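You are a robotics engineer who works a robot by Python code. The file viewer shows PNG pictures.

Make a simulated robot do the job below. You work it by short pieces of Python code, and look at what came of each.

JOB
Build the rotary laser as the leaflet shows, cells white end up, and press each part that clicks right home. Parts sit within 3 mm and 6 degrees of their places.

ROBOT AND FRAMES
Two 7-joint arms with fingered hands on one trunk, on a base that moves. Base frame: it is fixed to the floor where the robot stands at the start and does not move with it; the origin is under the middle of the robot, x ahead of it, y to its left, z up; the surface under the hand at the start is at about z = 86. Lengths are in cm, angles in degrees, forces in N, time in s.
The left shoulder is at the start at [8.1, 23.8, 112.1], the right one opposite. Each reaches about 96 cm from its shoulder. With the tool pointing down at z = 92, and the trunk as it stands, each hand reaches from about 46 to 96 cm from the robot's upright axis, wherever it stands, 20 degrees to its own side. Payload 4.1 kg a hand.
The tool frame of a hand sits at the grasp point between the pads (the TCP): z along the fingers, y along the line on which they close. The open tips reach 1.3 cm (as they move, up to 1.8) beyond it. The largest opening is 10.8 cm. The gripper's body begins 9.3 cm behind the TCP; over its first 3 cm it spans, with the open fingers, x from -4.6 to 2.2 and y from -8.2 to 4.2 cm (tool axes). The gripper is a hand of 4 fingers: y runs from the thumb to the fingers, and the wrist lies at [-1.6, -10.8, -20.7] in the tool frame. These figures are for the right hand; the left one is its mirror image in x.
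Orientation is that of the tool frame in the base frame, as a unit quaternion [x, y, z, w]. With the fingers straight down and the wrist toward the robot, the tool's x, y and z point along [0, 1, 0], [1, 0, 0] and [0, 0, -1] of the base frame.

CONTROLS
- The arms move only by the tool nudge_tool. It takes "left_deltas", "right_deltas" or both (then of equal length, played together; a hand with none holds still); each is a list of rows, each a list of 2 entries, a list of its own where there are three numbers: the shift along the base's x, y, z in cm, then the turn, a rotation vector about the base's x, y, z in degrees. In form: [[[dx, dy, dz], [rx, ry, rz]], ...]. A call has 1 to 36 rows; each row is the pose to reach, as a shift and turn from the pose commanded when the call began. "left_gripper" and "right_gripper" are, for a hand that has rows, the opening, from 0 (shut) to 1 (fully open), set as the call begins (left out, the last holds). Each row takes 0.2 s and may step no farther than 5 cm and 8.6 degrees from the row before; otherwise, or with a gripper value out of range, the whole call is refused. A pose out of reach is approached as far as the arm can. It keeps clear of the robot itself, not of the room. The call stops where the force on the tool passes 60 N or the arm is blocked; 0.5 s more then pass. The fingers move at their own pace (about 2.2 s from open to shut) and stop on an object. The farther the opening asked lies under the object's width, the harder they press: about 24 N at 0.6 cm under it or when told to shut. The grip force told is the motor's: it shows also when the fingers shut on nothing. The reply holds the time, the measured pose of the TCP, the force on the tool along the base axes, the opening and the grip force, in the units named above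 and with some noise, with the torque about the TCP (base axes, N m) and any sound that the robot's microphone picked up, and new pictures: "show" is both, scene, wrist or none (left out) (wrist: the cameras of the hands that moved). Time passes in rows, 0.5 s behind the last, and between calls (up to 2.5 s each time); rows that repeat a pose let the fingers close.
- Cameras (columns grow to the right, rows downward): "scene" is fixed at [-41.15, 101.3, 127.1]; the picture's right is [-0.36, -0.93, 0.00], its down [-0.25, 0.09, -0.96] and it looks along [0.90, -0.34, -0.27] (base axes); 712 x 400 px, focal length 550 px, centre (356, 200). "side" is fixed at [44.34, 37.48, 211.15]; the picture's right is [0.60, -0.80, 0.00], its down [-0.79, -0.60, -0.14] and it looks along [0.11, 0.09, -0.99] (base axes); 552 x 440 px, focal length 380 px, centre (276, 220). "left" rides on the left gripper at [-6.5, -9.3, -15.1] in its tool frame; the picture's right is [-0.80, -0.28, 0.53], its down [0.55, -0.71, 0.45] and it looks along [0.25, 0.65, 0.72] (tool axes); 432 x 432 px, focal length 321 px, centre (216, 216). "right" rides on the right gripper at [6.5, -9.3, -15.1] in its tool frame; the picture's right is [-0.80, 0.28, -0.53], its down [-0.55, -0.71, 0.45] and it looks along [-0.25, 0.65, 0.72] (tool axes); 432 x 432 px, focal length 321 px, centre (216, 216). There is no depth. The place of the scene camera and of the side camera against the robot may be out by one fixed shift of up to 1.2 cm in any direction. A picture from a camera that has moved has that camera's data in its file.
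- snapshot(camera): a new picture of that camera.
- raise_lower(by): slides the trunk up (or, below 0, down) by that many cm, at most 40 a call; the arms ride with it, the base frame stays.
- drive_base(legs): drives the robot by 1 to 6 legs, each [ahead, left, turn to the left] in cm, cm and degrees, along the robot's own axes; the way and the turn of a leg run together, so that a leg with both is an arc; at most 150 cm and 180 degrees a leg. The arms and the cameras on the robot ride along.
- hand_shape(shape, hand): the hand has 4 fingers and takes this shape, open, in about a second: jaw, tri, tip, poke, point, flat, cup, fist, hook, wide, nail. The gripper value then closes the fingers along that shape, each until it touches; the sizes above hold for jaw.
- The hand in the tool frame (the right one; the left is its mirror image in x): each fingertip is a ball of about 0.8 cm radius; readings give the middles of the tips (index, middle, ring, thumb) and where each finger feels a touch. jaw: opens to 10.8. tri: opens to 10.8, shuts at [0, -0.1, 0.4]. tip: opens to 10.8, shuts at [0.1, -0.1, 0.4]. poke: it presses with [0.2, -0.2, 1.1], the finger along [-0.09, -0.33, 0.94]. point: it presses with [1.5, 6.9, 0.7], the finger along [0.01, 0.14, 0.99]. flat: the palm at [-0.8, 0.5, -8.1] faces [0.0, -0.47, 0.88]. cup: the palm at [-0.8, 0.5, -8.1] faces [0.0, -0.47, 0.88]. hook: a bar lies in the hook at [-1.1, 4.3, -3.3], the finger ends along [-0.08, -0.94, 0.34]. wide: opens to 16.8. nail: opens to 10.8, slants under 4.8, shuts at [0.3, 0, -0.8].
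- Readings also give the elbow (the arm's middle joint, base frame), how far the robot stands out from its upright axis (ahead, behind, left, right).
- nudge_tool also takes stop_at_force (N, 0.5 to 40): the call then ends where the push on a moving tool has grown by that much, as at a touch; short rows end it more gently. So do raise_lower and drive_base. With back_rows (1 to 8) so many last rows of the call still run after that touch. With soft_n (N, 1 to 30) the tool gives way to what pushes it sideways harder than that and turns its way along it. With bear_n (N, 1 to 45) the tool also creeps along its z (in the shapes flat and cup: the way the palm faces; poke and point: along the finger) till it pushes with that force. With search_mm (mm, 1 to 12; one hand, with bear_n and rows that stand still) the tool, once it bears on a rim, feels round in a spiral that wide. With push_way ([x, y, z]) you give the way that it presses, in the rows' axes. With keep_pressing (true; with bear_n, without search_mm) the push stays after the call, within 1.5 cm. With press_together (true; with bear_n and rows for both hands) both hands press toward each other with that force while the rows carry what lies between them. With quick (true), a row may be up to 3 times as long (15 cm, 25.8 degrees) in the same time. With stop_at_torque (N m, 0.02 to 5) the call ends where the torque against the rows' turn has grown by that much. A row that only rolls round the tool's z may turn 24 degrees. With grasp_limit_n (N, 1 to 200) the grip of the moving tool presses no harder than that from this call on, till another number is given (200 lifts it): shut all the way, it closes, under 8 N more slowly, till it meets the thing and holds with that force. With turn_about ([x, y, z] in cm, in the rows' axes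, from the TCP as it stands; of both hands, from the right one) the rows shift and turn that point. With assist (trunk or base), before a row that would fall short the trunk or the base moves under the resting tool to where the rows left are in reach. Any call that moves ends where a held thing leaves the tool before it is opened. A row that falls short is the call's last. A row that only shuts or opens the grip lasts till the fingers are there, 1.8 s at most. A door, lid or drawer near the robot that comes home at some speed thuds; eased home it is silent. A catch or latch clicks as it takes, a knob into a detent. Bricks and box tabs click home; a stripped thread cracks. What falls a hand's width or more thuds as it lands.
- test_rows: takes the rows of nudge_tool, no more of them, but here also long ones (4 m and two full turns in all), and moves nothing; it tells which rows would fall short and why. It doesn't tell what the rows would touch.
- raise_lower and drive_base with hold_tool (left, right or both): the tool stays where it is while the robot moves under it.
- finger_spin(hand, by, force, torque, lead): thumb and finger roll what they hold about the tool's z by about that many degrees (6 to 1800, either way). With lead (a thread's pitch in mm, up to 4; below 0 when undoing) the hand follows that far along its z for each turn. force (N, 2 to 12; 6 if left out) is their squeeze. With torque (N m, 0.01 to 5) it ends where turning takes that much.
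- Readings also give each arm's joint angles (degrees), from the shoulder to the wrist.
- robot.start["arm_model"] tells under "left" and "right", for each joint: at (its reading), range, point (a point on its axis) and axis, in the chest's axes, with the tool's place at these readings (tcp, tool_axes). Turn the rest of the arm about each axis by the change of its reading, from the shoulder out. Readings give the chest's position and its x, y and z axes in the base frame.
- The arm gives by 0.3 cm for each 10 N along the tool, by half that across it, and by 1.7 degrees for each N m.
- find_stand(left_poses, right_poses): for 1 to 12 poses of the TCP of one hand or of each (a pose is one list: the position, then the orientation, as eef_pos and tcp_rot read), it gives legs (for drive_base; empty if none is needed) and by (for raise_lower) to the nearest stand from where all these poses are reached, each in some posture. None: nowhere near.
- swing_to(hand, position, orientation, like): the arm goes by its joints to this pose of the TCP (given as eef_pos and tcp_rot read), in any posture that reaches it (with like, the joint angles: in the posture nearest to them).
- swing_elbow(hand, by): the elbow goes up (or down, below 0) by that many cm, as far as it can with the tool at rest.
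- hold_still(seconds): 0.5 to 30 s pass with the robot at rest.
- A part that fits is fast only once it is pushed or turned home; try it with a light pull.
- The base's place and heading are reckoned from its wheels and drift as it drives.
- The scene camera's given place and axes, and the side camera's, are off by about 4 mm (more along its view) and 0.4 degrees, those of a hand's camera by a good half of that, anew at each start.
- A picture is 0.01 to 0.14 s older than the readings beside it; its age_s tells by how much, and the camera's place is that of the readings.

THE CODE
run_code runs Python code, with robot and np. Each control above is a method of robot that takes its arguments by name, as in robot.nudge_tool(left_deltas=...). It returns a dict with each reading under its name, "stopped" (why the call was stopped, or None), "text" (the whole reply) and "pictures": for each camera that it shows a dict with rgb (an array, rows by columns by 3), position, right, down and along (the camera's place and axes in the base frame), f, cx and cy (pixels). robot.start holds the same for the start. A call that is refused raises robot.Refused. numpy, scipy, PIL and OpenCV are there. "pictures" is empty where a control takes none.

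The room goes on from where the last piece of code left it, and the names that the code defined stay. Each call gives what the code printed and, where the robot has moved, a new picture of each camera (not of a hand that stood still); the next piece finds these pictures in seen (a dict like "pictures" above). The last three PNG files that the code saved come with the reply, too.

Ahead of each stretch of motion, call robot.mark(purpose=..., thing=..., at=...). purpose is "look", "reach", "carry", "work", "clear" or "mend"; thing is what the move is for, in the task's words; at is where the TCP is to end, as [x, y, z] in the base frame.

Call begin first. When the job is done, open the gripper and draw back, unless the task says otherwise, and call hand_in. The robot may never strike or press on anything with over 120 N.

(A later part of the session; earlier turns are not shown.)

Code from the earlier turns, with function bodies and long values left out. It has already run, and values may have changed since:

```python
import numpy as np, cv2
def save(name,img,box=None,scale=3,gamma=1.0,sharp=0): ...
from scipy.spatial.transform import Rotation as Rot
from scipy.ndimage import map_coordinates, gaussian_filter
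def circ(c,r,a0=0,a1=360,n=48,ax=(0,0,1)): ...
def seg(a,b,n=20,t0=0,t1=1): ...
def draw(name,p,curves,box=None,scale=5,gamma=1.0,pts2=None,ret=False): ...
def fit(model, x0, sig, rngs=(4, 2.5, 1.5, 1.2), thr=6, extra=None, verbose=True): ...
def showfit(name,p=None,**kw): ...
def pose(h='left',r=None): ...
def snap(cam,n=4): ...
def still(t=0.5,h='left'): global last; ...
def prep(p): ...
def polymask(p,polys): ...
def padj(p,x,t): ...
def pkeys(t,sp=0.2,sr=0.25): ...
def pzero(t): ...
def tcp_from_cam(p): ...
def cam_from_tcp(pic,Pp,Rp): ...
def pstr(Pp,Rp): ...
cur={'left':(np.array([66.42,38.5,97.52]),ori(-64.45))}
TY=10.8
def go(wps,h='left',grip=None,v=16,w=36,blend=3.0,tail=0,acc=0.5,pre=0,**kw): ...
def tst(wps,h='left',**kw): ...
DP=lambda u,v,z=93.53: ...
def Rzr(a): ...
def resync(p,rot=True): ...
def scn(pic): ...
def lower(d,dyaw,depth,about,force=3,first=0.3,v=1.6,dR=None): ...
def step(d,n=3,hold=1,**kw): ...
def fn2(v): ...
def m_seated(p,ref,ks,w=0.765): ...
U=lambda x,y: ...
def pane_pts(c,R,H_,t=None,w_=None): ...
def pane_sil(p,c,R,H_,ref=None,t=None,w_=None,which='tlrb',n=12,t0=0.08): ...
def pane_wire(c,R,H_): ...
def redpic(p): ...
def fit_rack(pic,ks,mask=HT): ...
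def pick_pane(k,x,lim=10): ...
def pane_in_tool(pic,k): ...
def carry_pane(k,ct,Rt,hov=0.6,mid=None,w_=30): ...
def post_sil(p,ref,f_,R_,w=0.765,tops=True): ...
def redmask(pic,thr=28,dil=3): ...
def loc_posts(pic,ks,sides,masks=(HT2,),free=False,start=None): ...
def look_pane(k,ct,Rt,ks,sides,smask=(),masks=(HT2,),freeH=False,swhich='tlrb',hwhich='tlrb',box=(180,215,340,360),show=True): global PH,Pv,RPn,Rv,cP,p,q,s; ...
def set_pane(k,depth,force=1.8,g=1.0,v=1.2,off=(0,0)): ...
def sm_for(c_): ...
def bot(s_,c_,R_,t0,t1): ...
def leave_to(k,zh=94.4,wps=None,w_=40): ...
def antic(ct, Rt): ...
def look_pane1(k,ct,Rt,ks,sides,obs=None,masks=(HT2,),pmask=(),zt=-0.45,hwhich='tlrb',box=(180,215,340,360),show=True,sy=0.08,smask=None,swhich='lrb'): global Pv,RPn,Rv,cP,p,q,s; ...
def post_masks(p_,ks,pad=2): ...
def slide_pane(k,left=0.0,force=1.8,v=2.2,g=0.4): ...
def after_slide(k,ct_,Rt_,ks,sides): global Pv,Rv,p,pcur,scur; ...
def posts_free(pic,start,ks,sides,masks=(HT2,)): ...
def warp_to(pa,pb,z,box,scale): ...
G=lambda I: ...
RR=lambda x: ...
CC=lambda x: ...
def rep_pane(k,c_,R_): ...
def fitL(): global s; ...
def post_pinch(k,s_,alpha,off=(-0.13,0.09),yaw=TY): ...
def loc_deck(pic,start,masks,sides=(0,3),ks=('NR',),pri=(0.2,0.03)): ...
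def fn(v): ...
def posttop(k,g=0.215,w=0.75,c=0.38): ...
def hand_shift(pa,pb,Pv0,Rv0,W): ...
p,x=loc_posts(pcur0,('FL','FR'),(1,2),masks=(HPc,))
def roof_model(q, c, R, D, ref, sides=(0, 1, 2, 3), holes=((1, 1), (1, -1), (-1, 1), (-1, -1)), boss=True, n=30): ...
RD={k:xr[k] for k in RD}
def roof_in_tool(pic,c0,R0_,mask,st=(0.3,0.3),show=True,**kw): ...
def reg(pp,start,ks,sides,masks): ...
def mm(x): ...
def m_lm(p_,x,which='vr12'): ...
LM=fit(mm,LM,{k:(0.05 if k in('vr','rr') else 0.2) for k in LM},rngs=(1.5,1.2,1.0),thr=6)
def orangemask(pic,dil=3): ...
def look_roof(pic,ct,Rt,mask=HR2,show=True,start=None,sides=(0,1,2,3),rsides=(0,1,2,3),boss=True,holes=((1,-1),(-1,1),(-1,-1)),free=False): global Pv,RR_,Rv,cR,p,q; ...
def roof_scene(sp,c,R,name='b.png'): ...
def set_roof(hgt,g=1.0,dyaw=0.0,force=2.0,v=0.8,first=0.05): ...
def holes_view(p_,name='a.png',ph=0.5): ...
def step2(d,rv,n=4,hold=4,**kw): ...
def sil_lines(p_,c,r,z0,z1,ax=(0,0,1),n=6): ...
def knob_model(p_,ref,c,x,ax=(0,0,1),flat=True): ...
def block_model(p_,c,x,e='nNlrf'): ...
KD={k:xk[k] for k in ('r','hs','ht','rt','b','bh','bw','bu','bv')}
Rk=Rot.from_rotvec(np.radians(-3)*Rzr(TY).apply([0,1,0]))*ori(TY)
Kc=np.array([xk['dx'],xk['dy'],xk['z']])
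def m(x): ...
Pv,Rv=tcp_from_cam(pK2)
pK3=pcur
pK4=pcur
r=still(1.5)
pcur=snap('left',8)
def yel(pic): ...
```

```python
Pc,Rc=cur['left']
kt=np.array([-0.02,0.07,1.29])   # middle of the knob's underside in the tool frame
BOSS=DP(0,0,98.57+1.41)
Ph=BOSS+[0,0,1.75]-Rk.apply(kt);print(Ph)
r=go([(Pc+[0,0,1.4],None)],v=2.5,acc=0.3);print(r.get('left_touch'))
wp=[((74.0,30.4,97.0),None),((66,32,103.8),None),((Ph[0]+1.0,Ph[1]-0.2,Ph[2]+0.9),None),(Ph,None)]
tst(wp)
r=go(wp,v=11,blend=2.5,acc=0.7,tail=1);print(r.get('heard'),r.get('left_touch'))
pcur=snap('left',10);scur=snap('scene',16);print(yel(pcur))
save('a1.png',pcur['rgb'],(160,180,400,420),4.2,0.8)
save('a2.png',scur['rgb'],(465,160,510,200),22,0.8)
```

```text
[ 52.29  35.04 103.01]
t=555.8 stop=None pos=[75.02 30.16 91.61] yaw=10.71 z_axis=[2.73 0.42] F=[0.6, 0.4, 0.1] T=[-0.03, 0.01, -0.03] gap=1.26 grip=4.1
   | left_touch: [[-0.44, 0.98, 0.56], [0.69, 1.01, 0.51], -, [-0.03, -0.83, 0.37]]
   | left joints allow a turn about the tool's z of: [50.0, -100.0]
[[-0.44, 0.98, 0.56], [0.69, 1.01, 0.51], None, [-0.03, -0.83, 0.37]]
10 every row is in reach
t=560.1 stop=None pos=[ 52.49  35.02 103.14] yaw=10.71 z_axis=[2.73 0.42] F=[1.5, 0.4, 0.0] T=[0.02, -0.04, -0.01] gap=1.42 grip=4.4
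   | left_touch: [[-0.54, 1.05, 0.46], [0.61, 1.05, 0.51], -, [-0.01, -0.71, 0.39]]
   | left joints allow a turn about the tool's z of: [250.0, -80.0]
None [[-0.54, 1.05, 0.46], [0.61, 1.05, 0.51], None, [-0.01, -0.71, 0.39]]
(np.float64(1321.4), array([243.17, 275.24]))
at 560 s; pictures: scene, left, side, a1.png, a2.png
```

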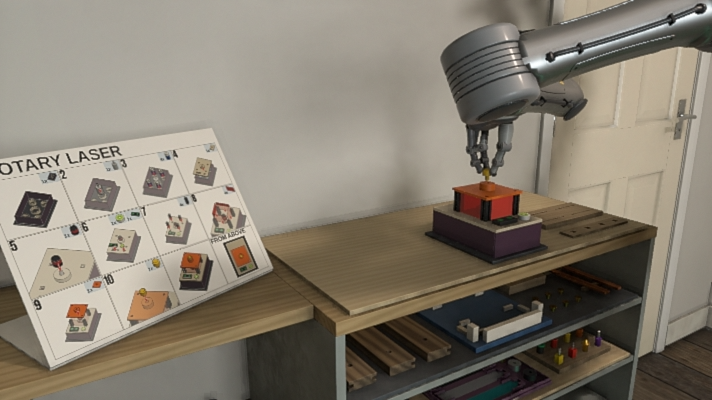

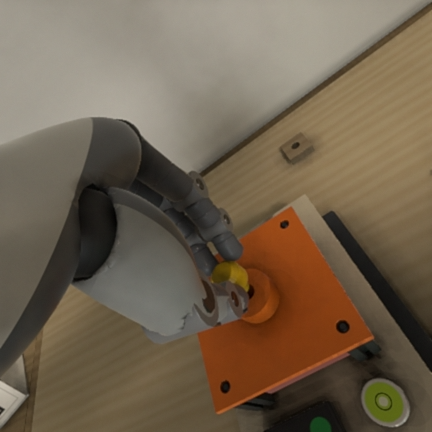

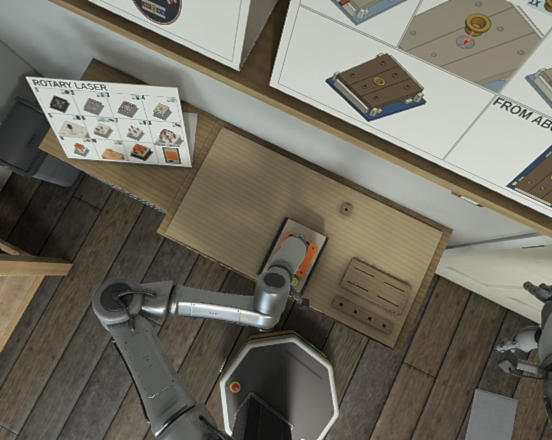

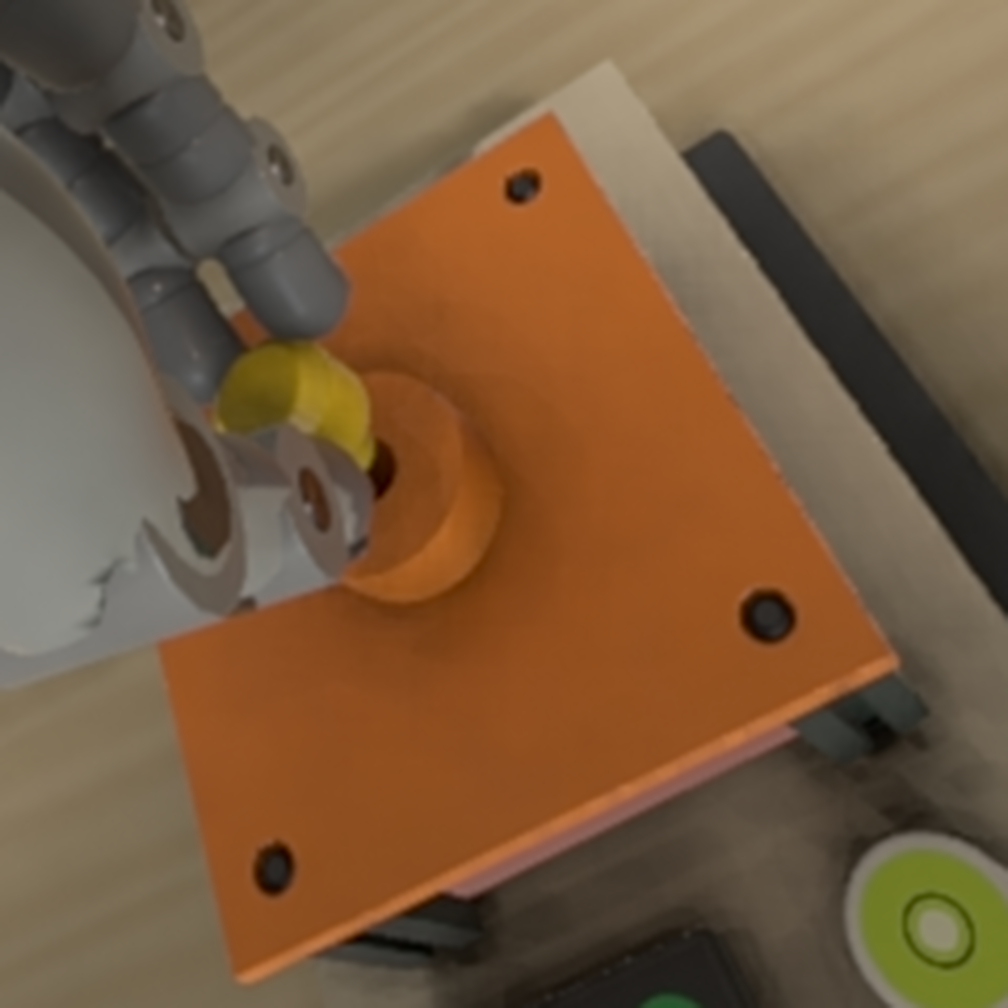

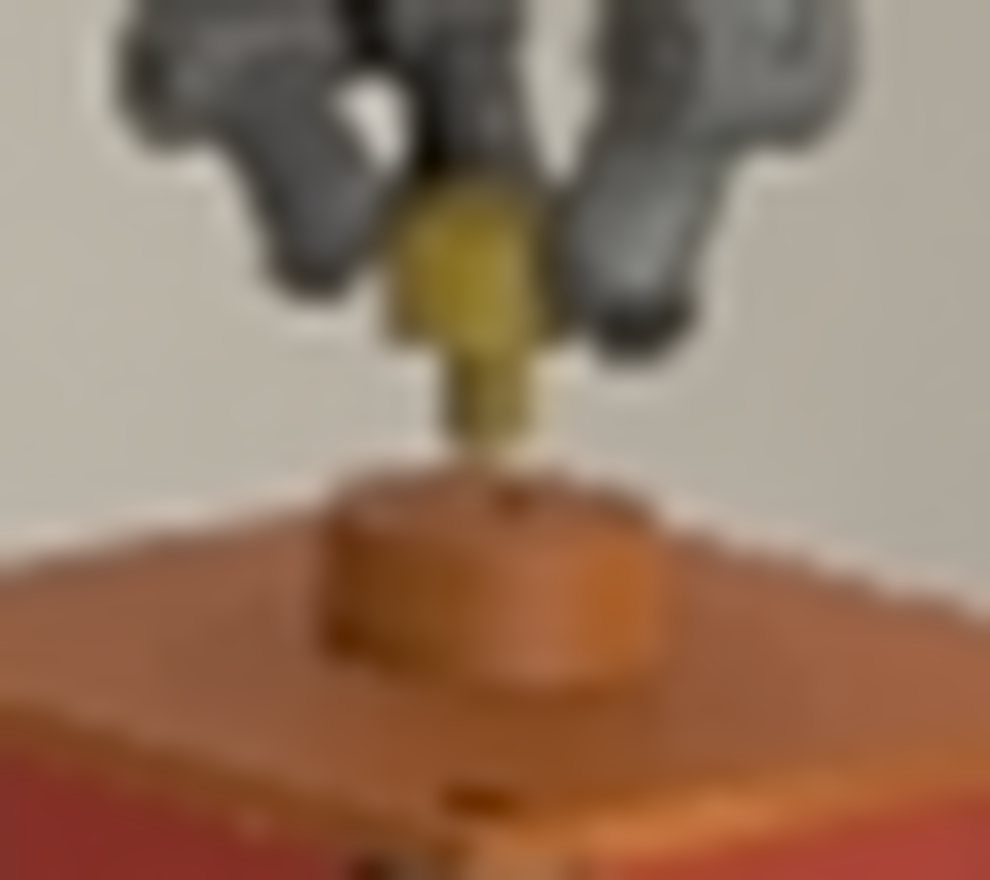

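```python
ROOF=DP(0,0,98.57)
HK2=[(0,140),(95,115),(135,122),(150,140),(190,160),(205,180),(225,205),(243,240),(243,256),(234,262),(212,260),(208,280),(224,281),(232,279),(247,290),(251,305),(244,320),(200,335),(160,347),(135,335),(72,292),(0,375)]
KM=[(208,258),(236,257),(250,272),(252,295),(230,285),(208,285)]
def loc_roof(pic,start=None,masks=(HK2,KM),show=False):
    st=start or (cur['left'][0],pose()[1]);polymask(prep(pic),list(masks));p0=cam_from_tcp(pic,*st)
    def m(x):
        p_=padj(p0,x,'K');return roof_model(p_,ROOF,Rzr(TY),RD,(ROOF,Rzr(TY)),holes=((1,-1),(-1,1),(-1,-1)))+m_lm(p_,LM,'vr')
    x=fit(m,pzero('K'),pkeys('K',0.3,0.25),rngs=(5,3,2,1.5,1.2),thr=3);p_=padj(p0,x,'K');print('vision TCP',pstr(*tcp_from_cam(p_)),'| cur',pstr(*st))
    if show: showfit('c.png',box=(190,190,415,430),scale=4.2,gamma=0.8)
    return p_
def yelpic(p_):
    q={k:v for k,v in p_.items() if k!='_g'};a=np.asarray(p_['rgb'],float);q['_g']=gaussian_filter(a,(0.5,0.5,0));return q
def look_knob(pic,sp,kt,ax0=(0,0,1),stem=True,show=True):
    global p,Kc,Kax,Pv,Rv
    p=loc_roof(pic,show=show);Pv,Rv=tcp_from_cam(p)
    q=polymask(dict(p),[[(200,279),(224,281),(232,279),(247,290),(251,305),(244,320),(200,335)]]);s=scn(sp)
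    c0=Pv+Rv.apply(kt);ax0=np.asarray(ax0,float)
    g=lambda x:(np.array([x['x'],x['y'],x['z']]),Rot.from_rotvec(np.radians([x['a'],x['b'],0])).apply(ax0))
    def m(x):
        c,ax=g(x);o=knob_model(q,q,c,KD,ax)
        s_=dict(s);s_['position']=s['position']+x['cu']*s['right']+x['cv']*s['down']
        o+=sil_lines(s_,ROOF,RD['rb']+x['dw'],0.3,1.3)
        if stem: o+=sil_lines(s_,c,x['rs']+x['dw'],-0.85,-0.3,ax,n=5)
        o+=sil_lines(s_,c,KD['r']+x['dw'],0.05,0.45,ax,n=4)[:1]+sil_lines(s_,c,KD['r']+x['dw'],0.05,0.45,ax,n=4)[1:][:0]
        o.append((s_,seg(ROOF+Rzr(TY).apply([5.07,5.07,0]),ROOF+Rzr(TY).apply([5.07,-5.07,0]),10,0.05,0.4)));o.append((s_,seg(ROOF+Rzr(TY).apply([-5.07,-5.07,0]),ROOF+Rzr(TY).apply([5.07,-5.07,0]),10,0.05,0.4)))
        return o
    def ex(x):
        c,ax=g(x);t=Rv.inv().apply(c+ax*0.9-Pv);return np.array([(t[0]-0.0)/0.06,(t[1]-0.13)/0.06,(t[2]-0.40)/0.06])
    x=fit(m,dict(x=c0[0],y=c0[1],z=c0[2],a=0,b=0,cu=0,cv=0,dw=0,rs=0.45),dict(x=.2,y=.2,z=.2,a=3,b=3,cu=.05,cv=.05,dw=.03,rs=.05),rngs=(2.5,1.5,1.2),thr=3,extra=ex)
    Kc,Kax=g(x);Rs=Rzr(TY).inv()
    print('base',np.round(Rs.apply(Kc-BOSS),3),'stem tip',np.round(Rs.apply(Kc-1.1*Kax-BOSS),3),'lean',np.round(Rs.apply(Kax)[:2]*57.3,1),'in tool',Rv.inv().apply(Kc-Pv))
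    if show:
        draw('a.png',q,[m_[1] for m_ in fit.M if m_[0] is q]+[circ(Kc-1.1*Kax,0.45,ax=Kax),circ(BOSS,0.51)],box=(200,245,280,320),scale=12,gamma=0.8,pts2=np.vstack([e_[0][e_[2]] for m_,e_ in zip(fit.M,fit.E) if m_[0] is q]))
        s_=[m_[0] for m_ in fit.M if m_[0] is not q][0]
        draw('b.png',s_,[m_[1] for m_ in fit.M if m_[0] is not q]+[circ(Kc-1.1*Kax,0.45,ax=Kax),circ(BOSS,0.51),circ(Kc,1.0,ax=Kax)],box=(470,163,505,195),scale=26,gamma=0.8,pts2=np.vstack([e_[0][e_[2]] for m_,e_ in zip(fit.M,fit.E) if m_[0] is not q]))
    return Rv.inv().apply(Kc-Pv)
kt1=look_knob(pcur,scur,kt)
```

```text
Kx=0.057(0.030) Ky=0.014(0.037) Kz=0.101(0.017) Ka=-0.134(0.094) Kb=0.154(0.076) Kc=-0.004(0.050)
n 243 med|r| 0.2
vision TCP [ 52.31  35.02 103.07] yaw=10.71 zax=[2.57 0.28] | cur [ 52.29  35.04 103.01] yaw=10.71 zax=[2.73 0.42]
c.png box (190, 190, 415, 430) scale 4.2
x=52.540(0.026) y=35.013(0.018) z=101.689(0.035) a=-2.300(0.624) b=2.674(0.955) cu=0.013(0.024) cv=0.059(0.020) dw=-0.015(0.020) rs=0.456(0.037)
n 89 med|r| 0.22
base [ 0.1  -0.05  1.71] stem tip [ 0.05 -0.08  0.61] lean [3.1 1.8] in tool [-0.04  0.16  1.39]
a.png box (200, 245, 280, 320) scale 12
b.png box (470, 163, 505, 195) scale 26
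at 560 s; pictures: c.png, a.png, b.png
```

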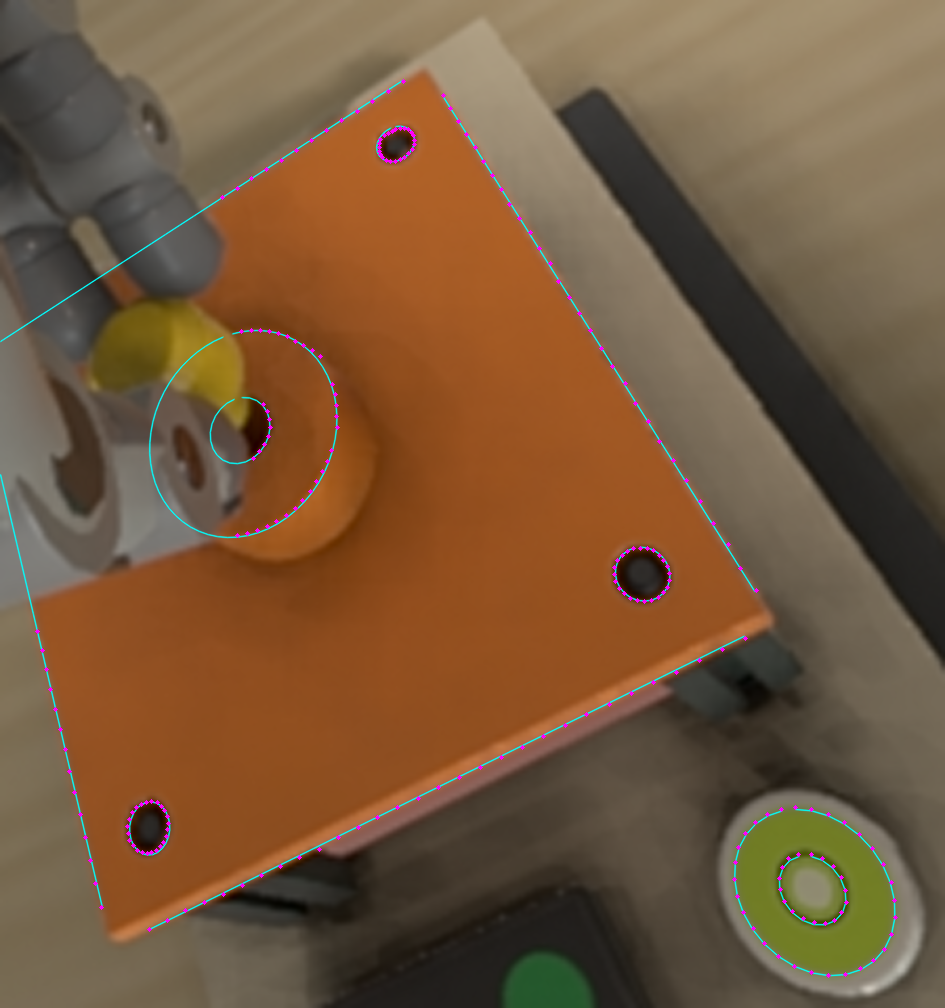

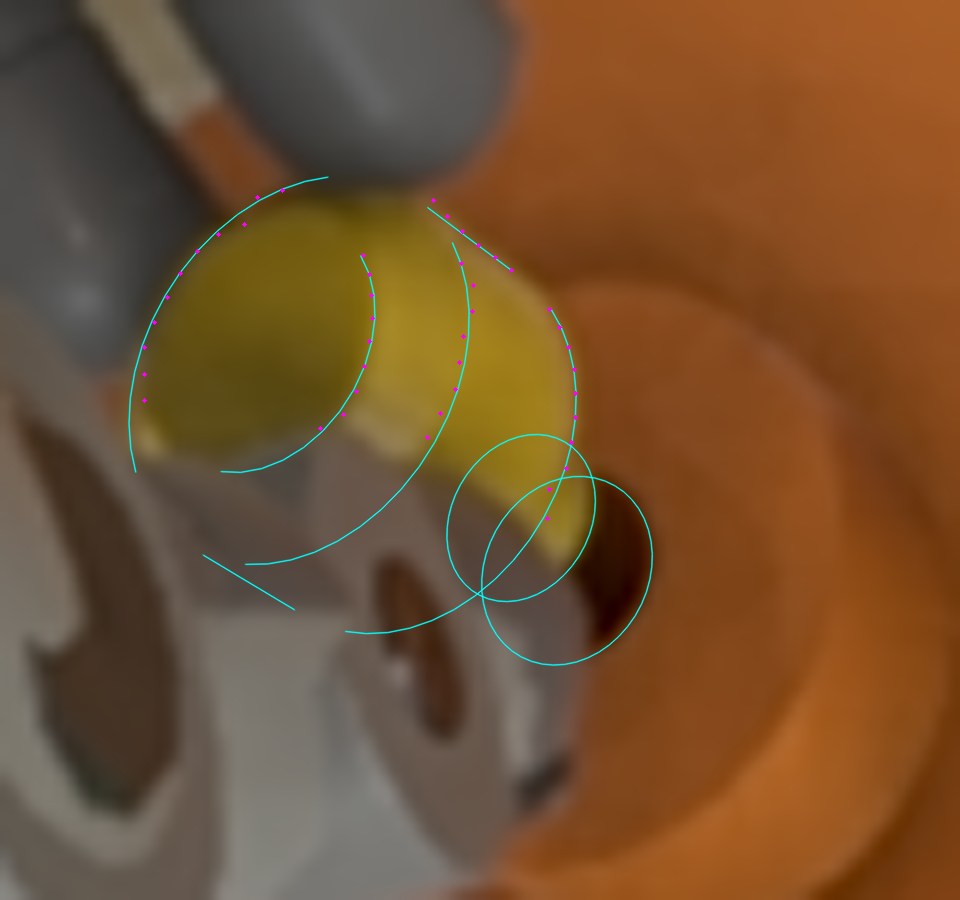

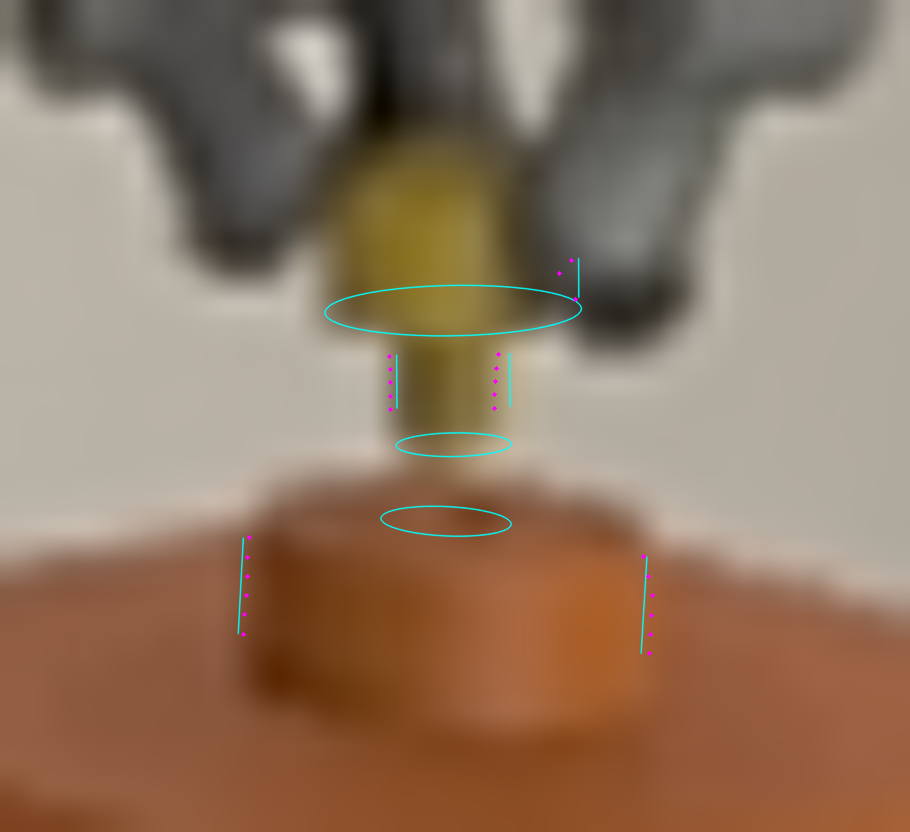

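```python
resync(p,rot=False)
d=Rzr(TY).apply([-0.12,0.03,0])
r=lower(d[:2],0,0.30,Kc-1.1*Kax,force=2.5,first=0.1,v=0.6,dR=Rot.from_rotvec(np.radians(-1.0)*Rzr(TY).apply([0,1,0])))
pcur=snap('left',10);scur=snap('scene',16)
kt2=look_knob(pcur,scur,kt1)
```

```text
t=561.6 stop=None pos=[ 52.26  35.07 102.66] yaw=10.80 z_axis=[3.84 0.69] F=[-0.4, 0.1, 0.3] T=[-0.01, -0.04, -0.01] gap=1.49 grip=4.3
   | left_touch: [[-0.64, 1.02, 0.47], [0.72, 0.97, 0.43], -, [-0.02, -0.72, 0.44]]
   | left joints allow a turn about the tool's z of: [260.0, -80.0]
went down 0.48 None
Kx=0.048(0.027) Ky=0.026(0.037) Kz=-0.111(0.018) Ka=0.131(0.096) Kb=0.109(0.072) Kc=-0.096(0.049)
n 233 med|r| 0.19
vision TCP [ 52.18  35.06 102.66] yaw=10.70 zax=[3.73 0.81] | cur [ 52.14  35.02 102.77] yaw=10.80 zax=[3.84 0.69]
c.png box (190, 190, 415, 430) scale 4.2
x=52.404(0.028) y=35.104(0.020) z=101.303(0.036) a=-0.669(0.655) b=0.872(1.153) cu=-0.001(0.023) cv=0.061(0.020) dw=-0.017(0.019) rs=0.428(0.038)
n 84 med|r| 0.17
base [-0.01  0.06  1.32] stem tip [-0.03  0.05  0.22] lean [1.  0.5] in tool [-0.    0.14  1.37]
a.png box (200, 245, 280, 320) scale 12
b.png box (470, 163, 505, 195) scale 26
at 562 s; pictures: scene, left, side, c.png, a.png, b.png
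```

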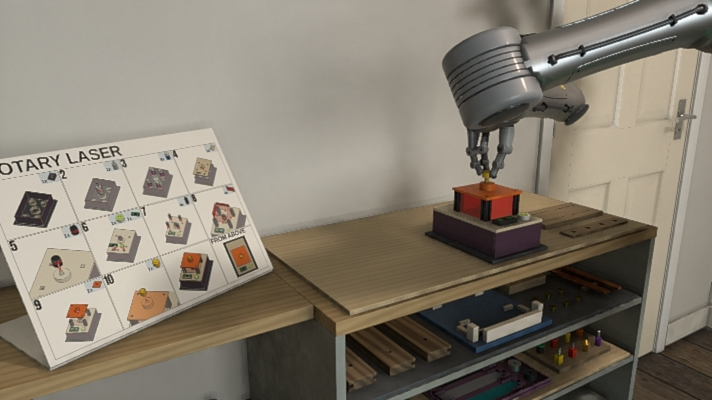

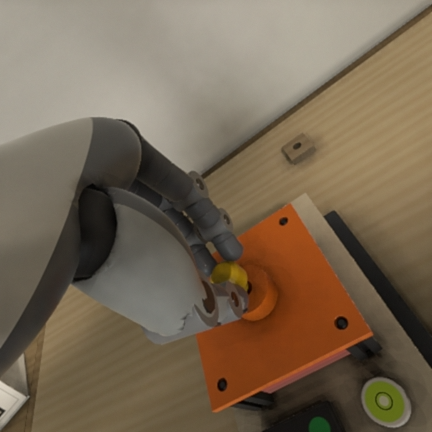

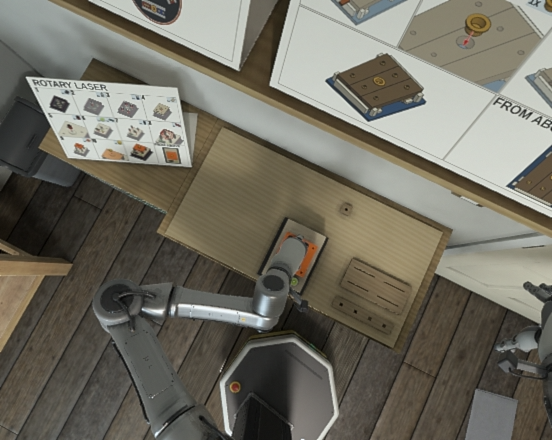

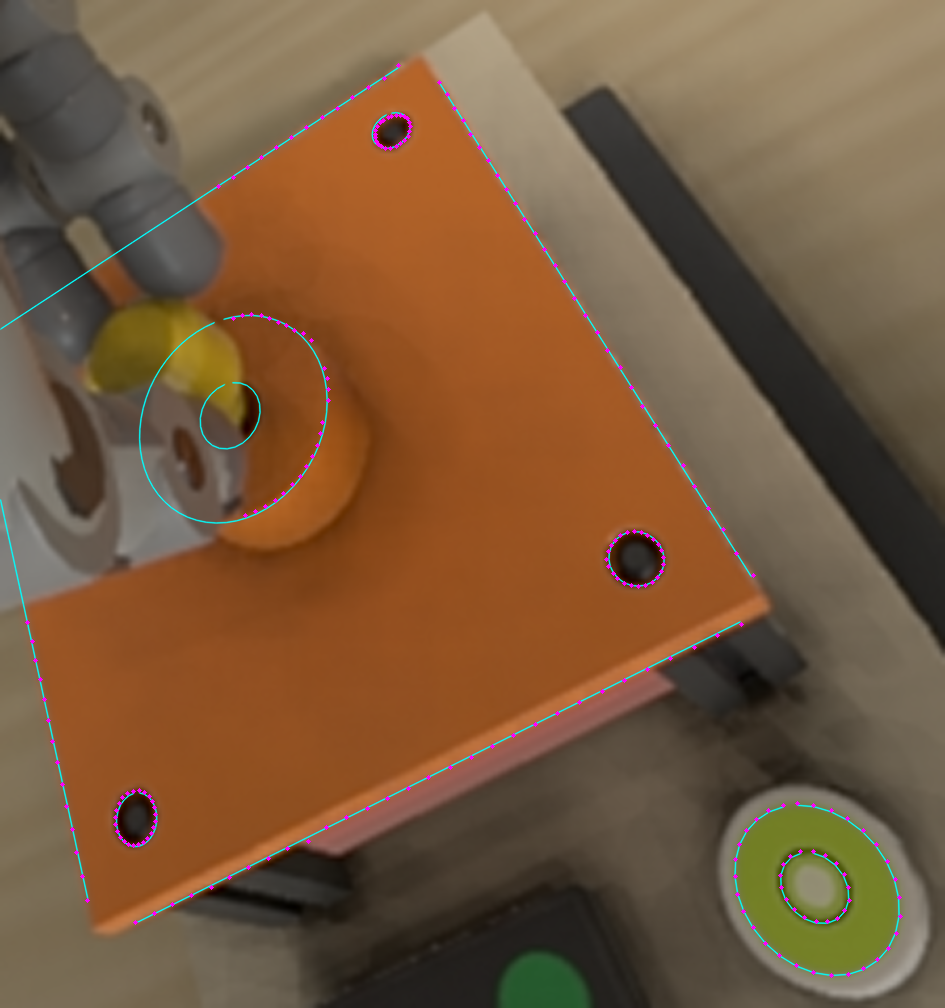

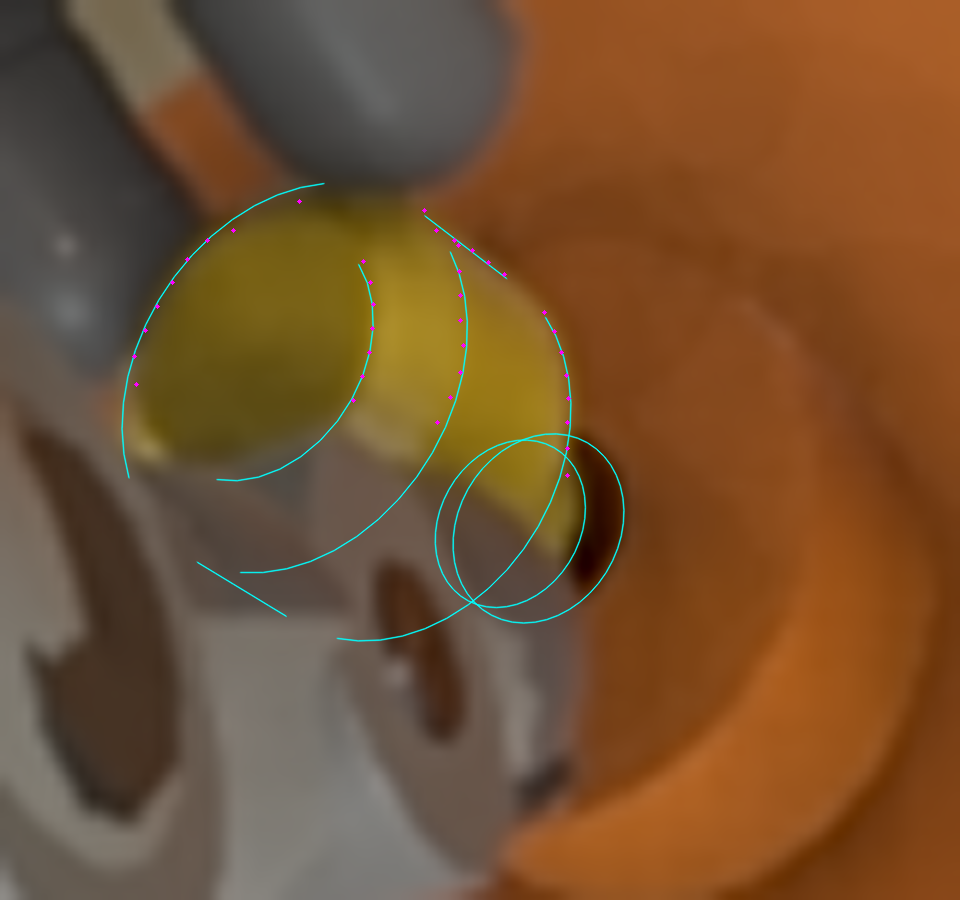

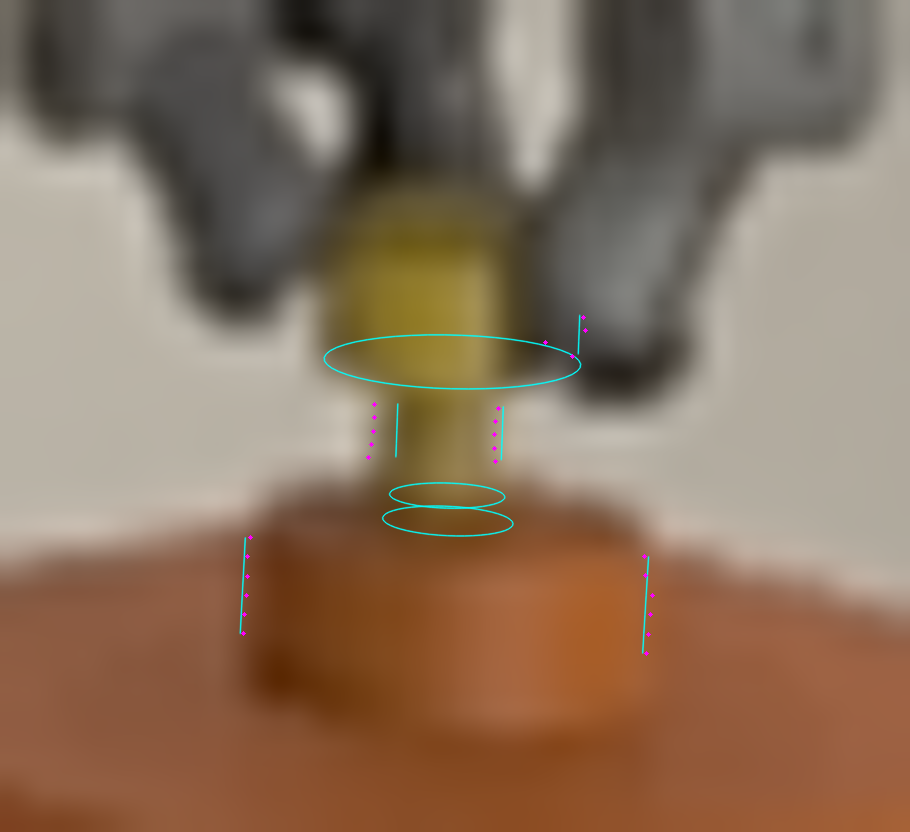

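```python
resync(p,rot=False)
d=Rzr(TY).apply([-0.02,-0.09,0])
r=lower(d[:2],0,0.55,cur['left'][0],force=2.2,first=0.03,v=0.45)
print(r['stopped'],r.get('heard'))
r=still(0.5)
pcur=snap('left',10);scur=snap('scene',12)
kt3=look_knob(pcur,scur,kt2,stem=False)
```

```text
t=563.9 stop=None pos=[ 52.36  34.91 102.16] yaw=10.80 z_axis=[3.84 0.69] F=[0.8, -1.0, 0.2] T=[0.0, -0.01, 0.02] gap=1.3 grip=3.9
   | left_touch: [[-0.5, 1.08, 0.6], [0.7, 1.07, 0.54], -, [-0.01, -0.74, 0.37]]
   | left joints allow a turn about the tool's z of: [260.0, -80.0]
went down 0.5 None
None None
t=564.4 stop=None pos=[ 52.35  34.91 102.16] yaw=10.80 z_axis=[3.84 0.69] F=[0.1, 0.0, 0.1] T=[-0.01, -0.02, 0.02] gap=1.26 grip=4.2
   | left_mean force: [0.09, -0.28, 0.25]
   | left_touch: [[-0.55, 1.01, 0.6], [0.66, 1.01, 0.57], -, [0.05, -0.83, 0.44]]
Kx=-0.065(0.027) Ky=-0.027(0.036) Kz=0.018(0.018) Ka=0.086(0.096) Kb=0.042(0.073) Kc=-0.120(0.050)
n 220 med|r| 0.18
vision TCP [ 52.12  34.94 102.13] yaw=10.67 zax=[3.8  0.77] | cur [ 52.17  34.97 102.11] yaw=10.80 zax=[3.84 0.69]
c.png box (190, 190, 415, 430) scale 4.2
x=52.290(0.032) y=34.959(0.022) z=100.797(0.040) a=-0.888(0.713) b=2.024(1.284) cu=-0.021(0.023) cv=0.061(0.020) dw=-0.015(0.020) rs=0.450(0.050)
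n 76 med|r| 0.16
base [-0.15 -0.06  0.82] stem tip [-0.19 -0.07 -0.28] lean [2.2 0.5] in tool [-0.02  0.08  1.35]
a.png box (200, 245, 280, 320) scale 12
b.png box (470, 163, 505, 195) scale 26
at 564 s; pictures: scene, left, side, c.png, a.png, b.png
```

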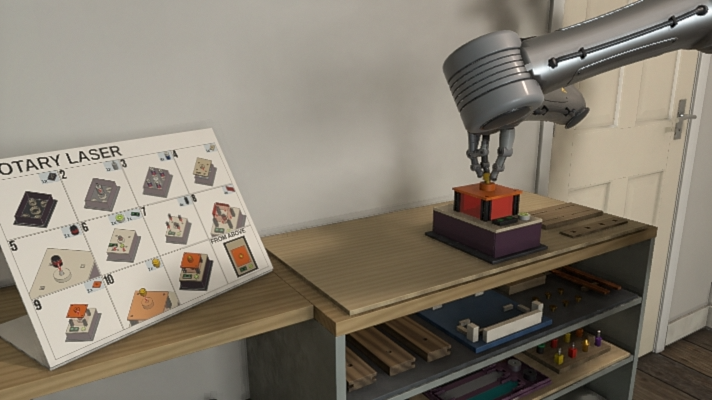

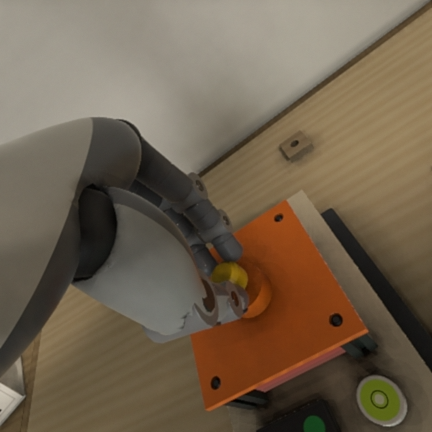

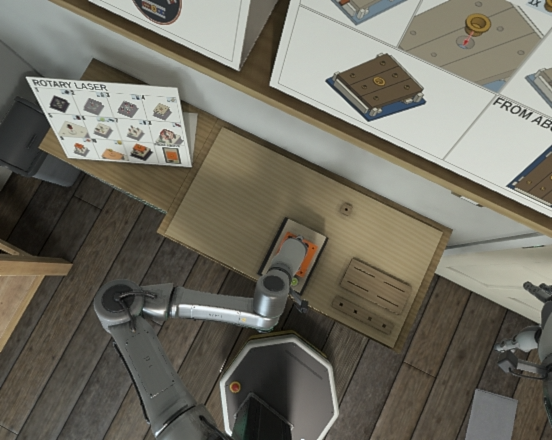

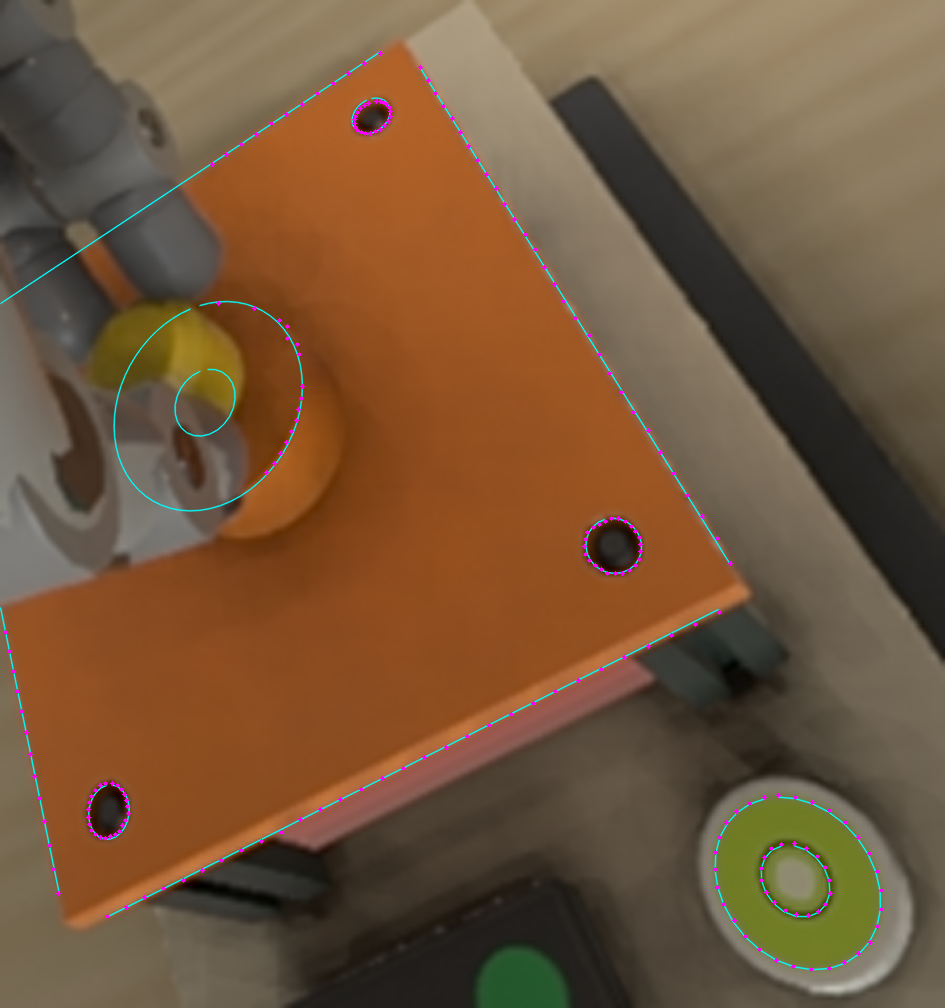

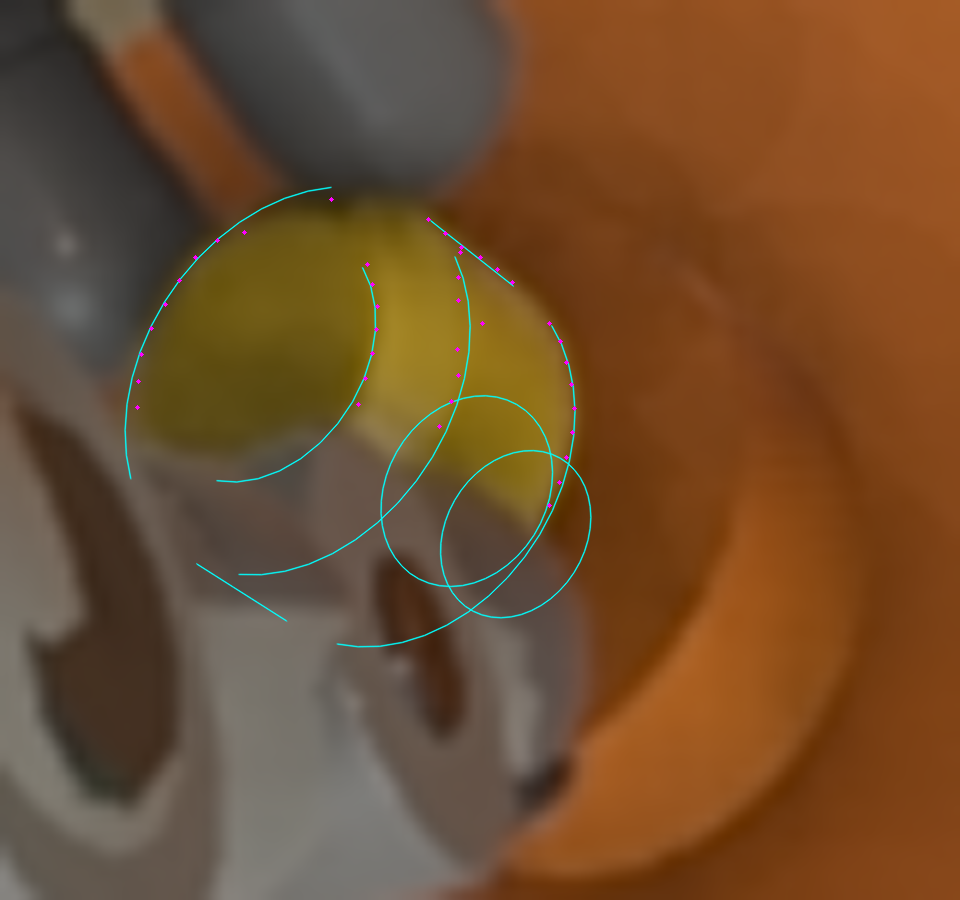

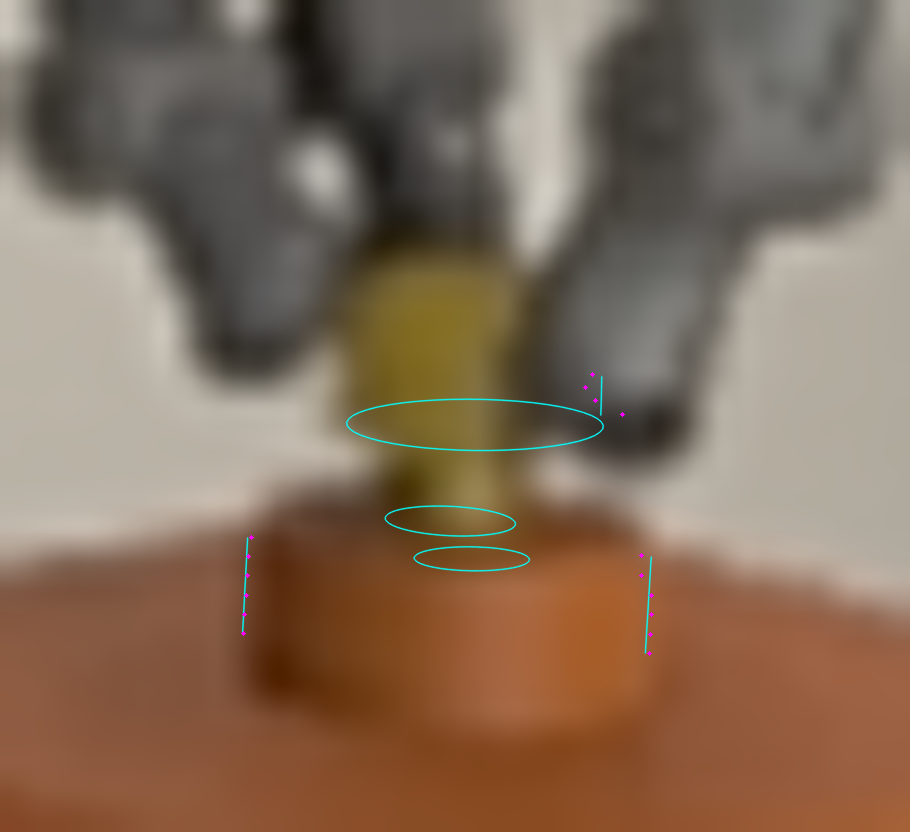

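```python
resync(p,rot=False)
robot.mark(purpose="work",thing="yellow knob",at=[52.14,34.95,101.2])
r=lower((0.02,0.0),0,0.80,cur['left'][0],force=3.0,first=0.2,v=0.7)
print(r['stopped'],r.get('heard'))
r=still(0.5);print(r.get('heard'))
pcur=snap('left',8);scur=snap('scene',12)
p=loc_roof(pcur)
save('a.png',pcur['rgb'],(190,235,290,335),9,0.8)
save('b.png',scur['rgb'],(470,163,505,195),26,0.8)
```

```text
t=566.7 stop=stopped in row 8 (left hand): the force on the tool changed by as much as was asked; the commanded pose now lies on the row's line, as far along as the tool got pos=[ 52.35  34.95 101.57] yaw=10.80 z_axis=[3.84 0.69] F=[0.0, -1.1, 1.0] T=[0.02, -0.06, 0.02] gap=1.36 grip=3.7
   | left_touch: [[-0.56, 1.03, 0.51], [0.69, 0.97, 0.49], -, [-0.03, -0.85, 0.38]]
   | left joints allow a turn about the tool's z of: [260.0, -80.0]
   | stopped in row 8 (left hand): the force on the tool changed by as much as was asked; the commanded pose now lies on the row's line, as far along as the tool got
went down 0.59 None
stopped in row 8 (left hand): the force on the tool changed by as much as was asked; the commanded pose now lies on the row's line, as far along as the tool got None
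t=567.2 stop=None pos=[ 52.35  34.95 101.57] yaw=10.80 z_axis=[3.84 0.69] F=[-0.1, -1.9, 1.9] T=[0.01, 0.0, 0.0] gap=1.38 grip=4.1
   | left_mean force: [-0.32, -0.74, 1.75]
   | left_touch: [[-0.54, 1.0, 0.51], [0.7, 0.91, 0.51], -, [0.08, -0.83, 0.36]]
None
Kx=0.029(0.026) Ky=0.018(0.033) Kz=0.006(0.018) Ka=0.167(0.092) Kb=0.049(0.071) Kc=-0.075(0.048)
n 223 med|r| 0.2
vision TCP [ 52.16  34.99 101.57] yaw=10.71 zax=[3.79 0.85] | cur [ 52.14  34.94 101.54] yaw=10.80 zax=[3.84 0.69]
at 567 s; pictures: scene, left, side, a.png, b.png
```

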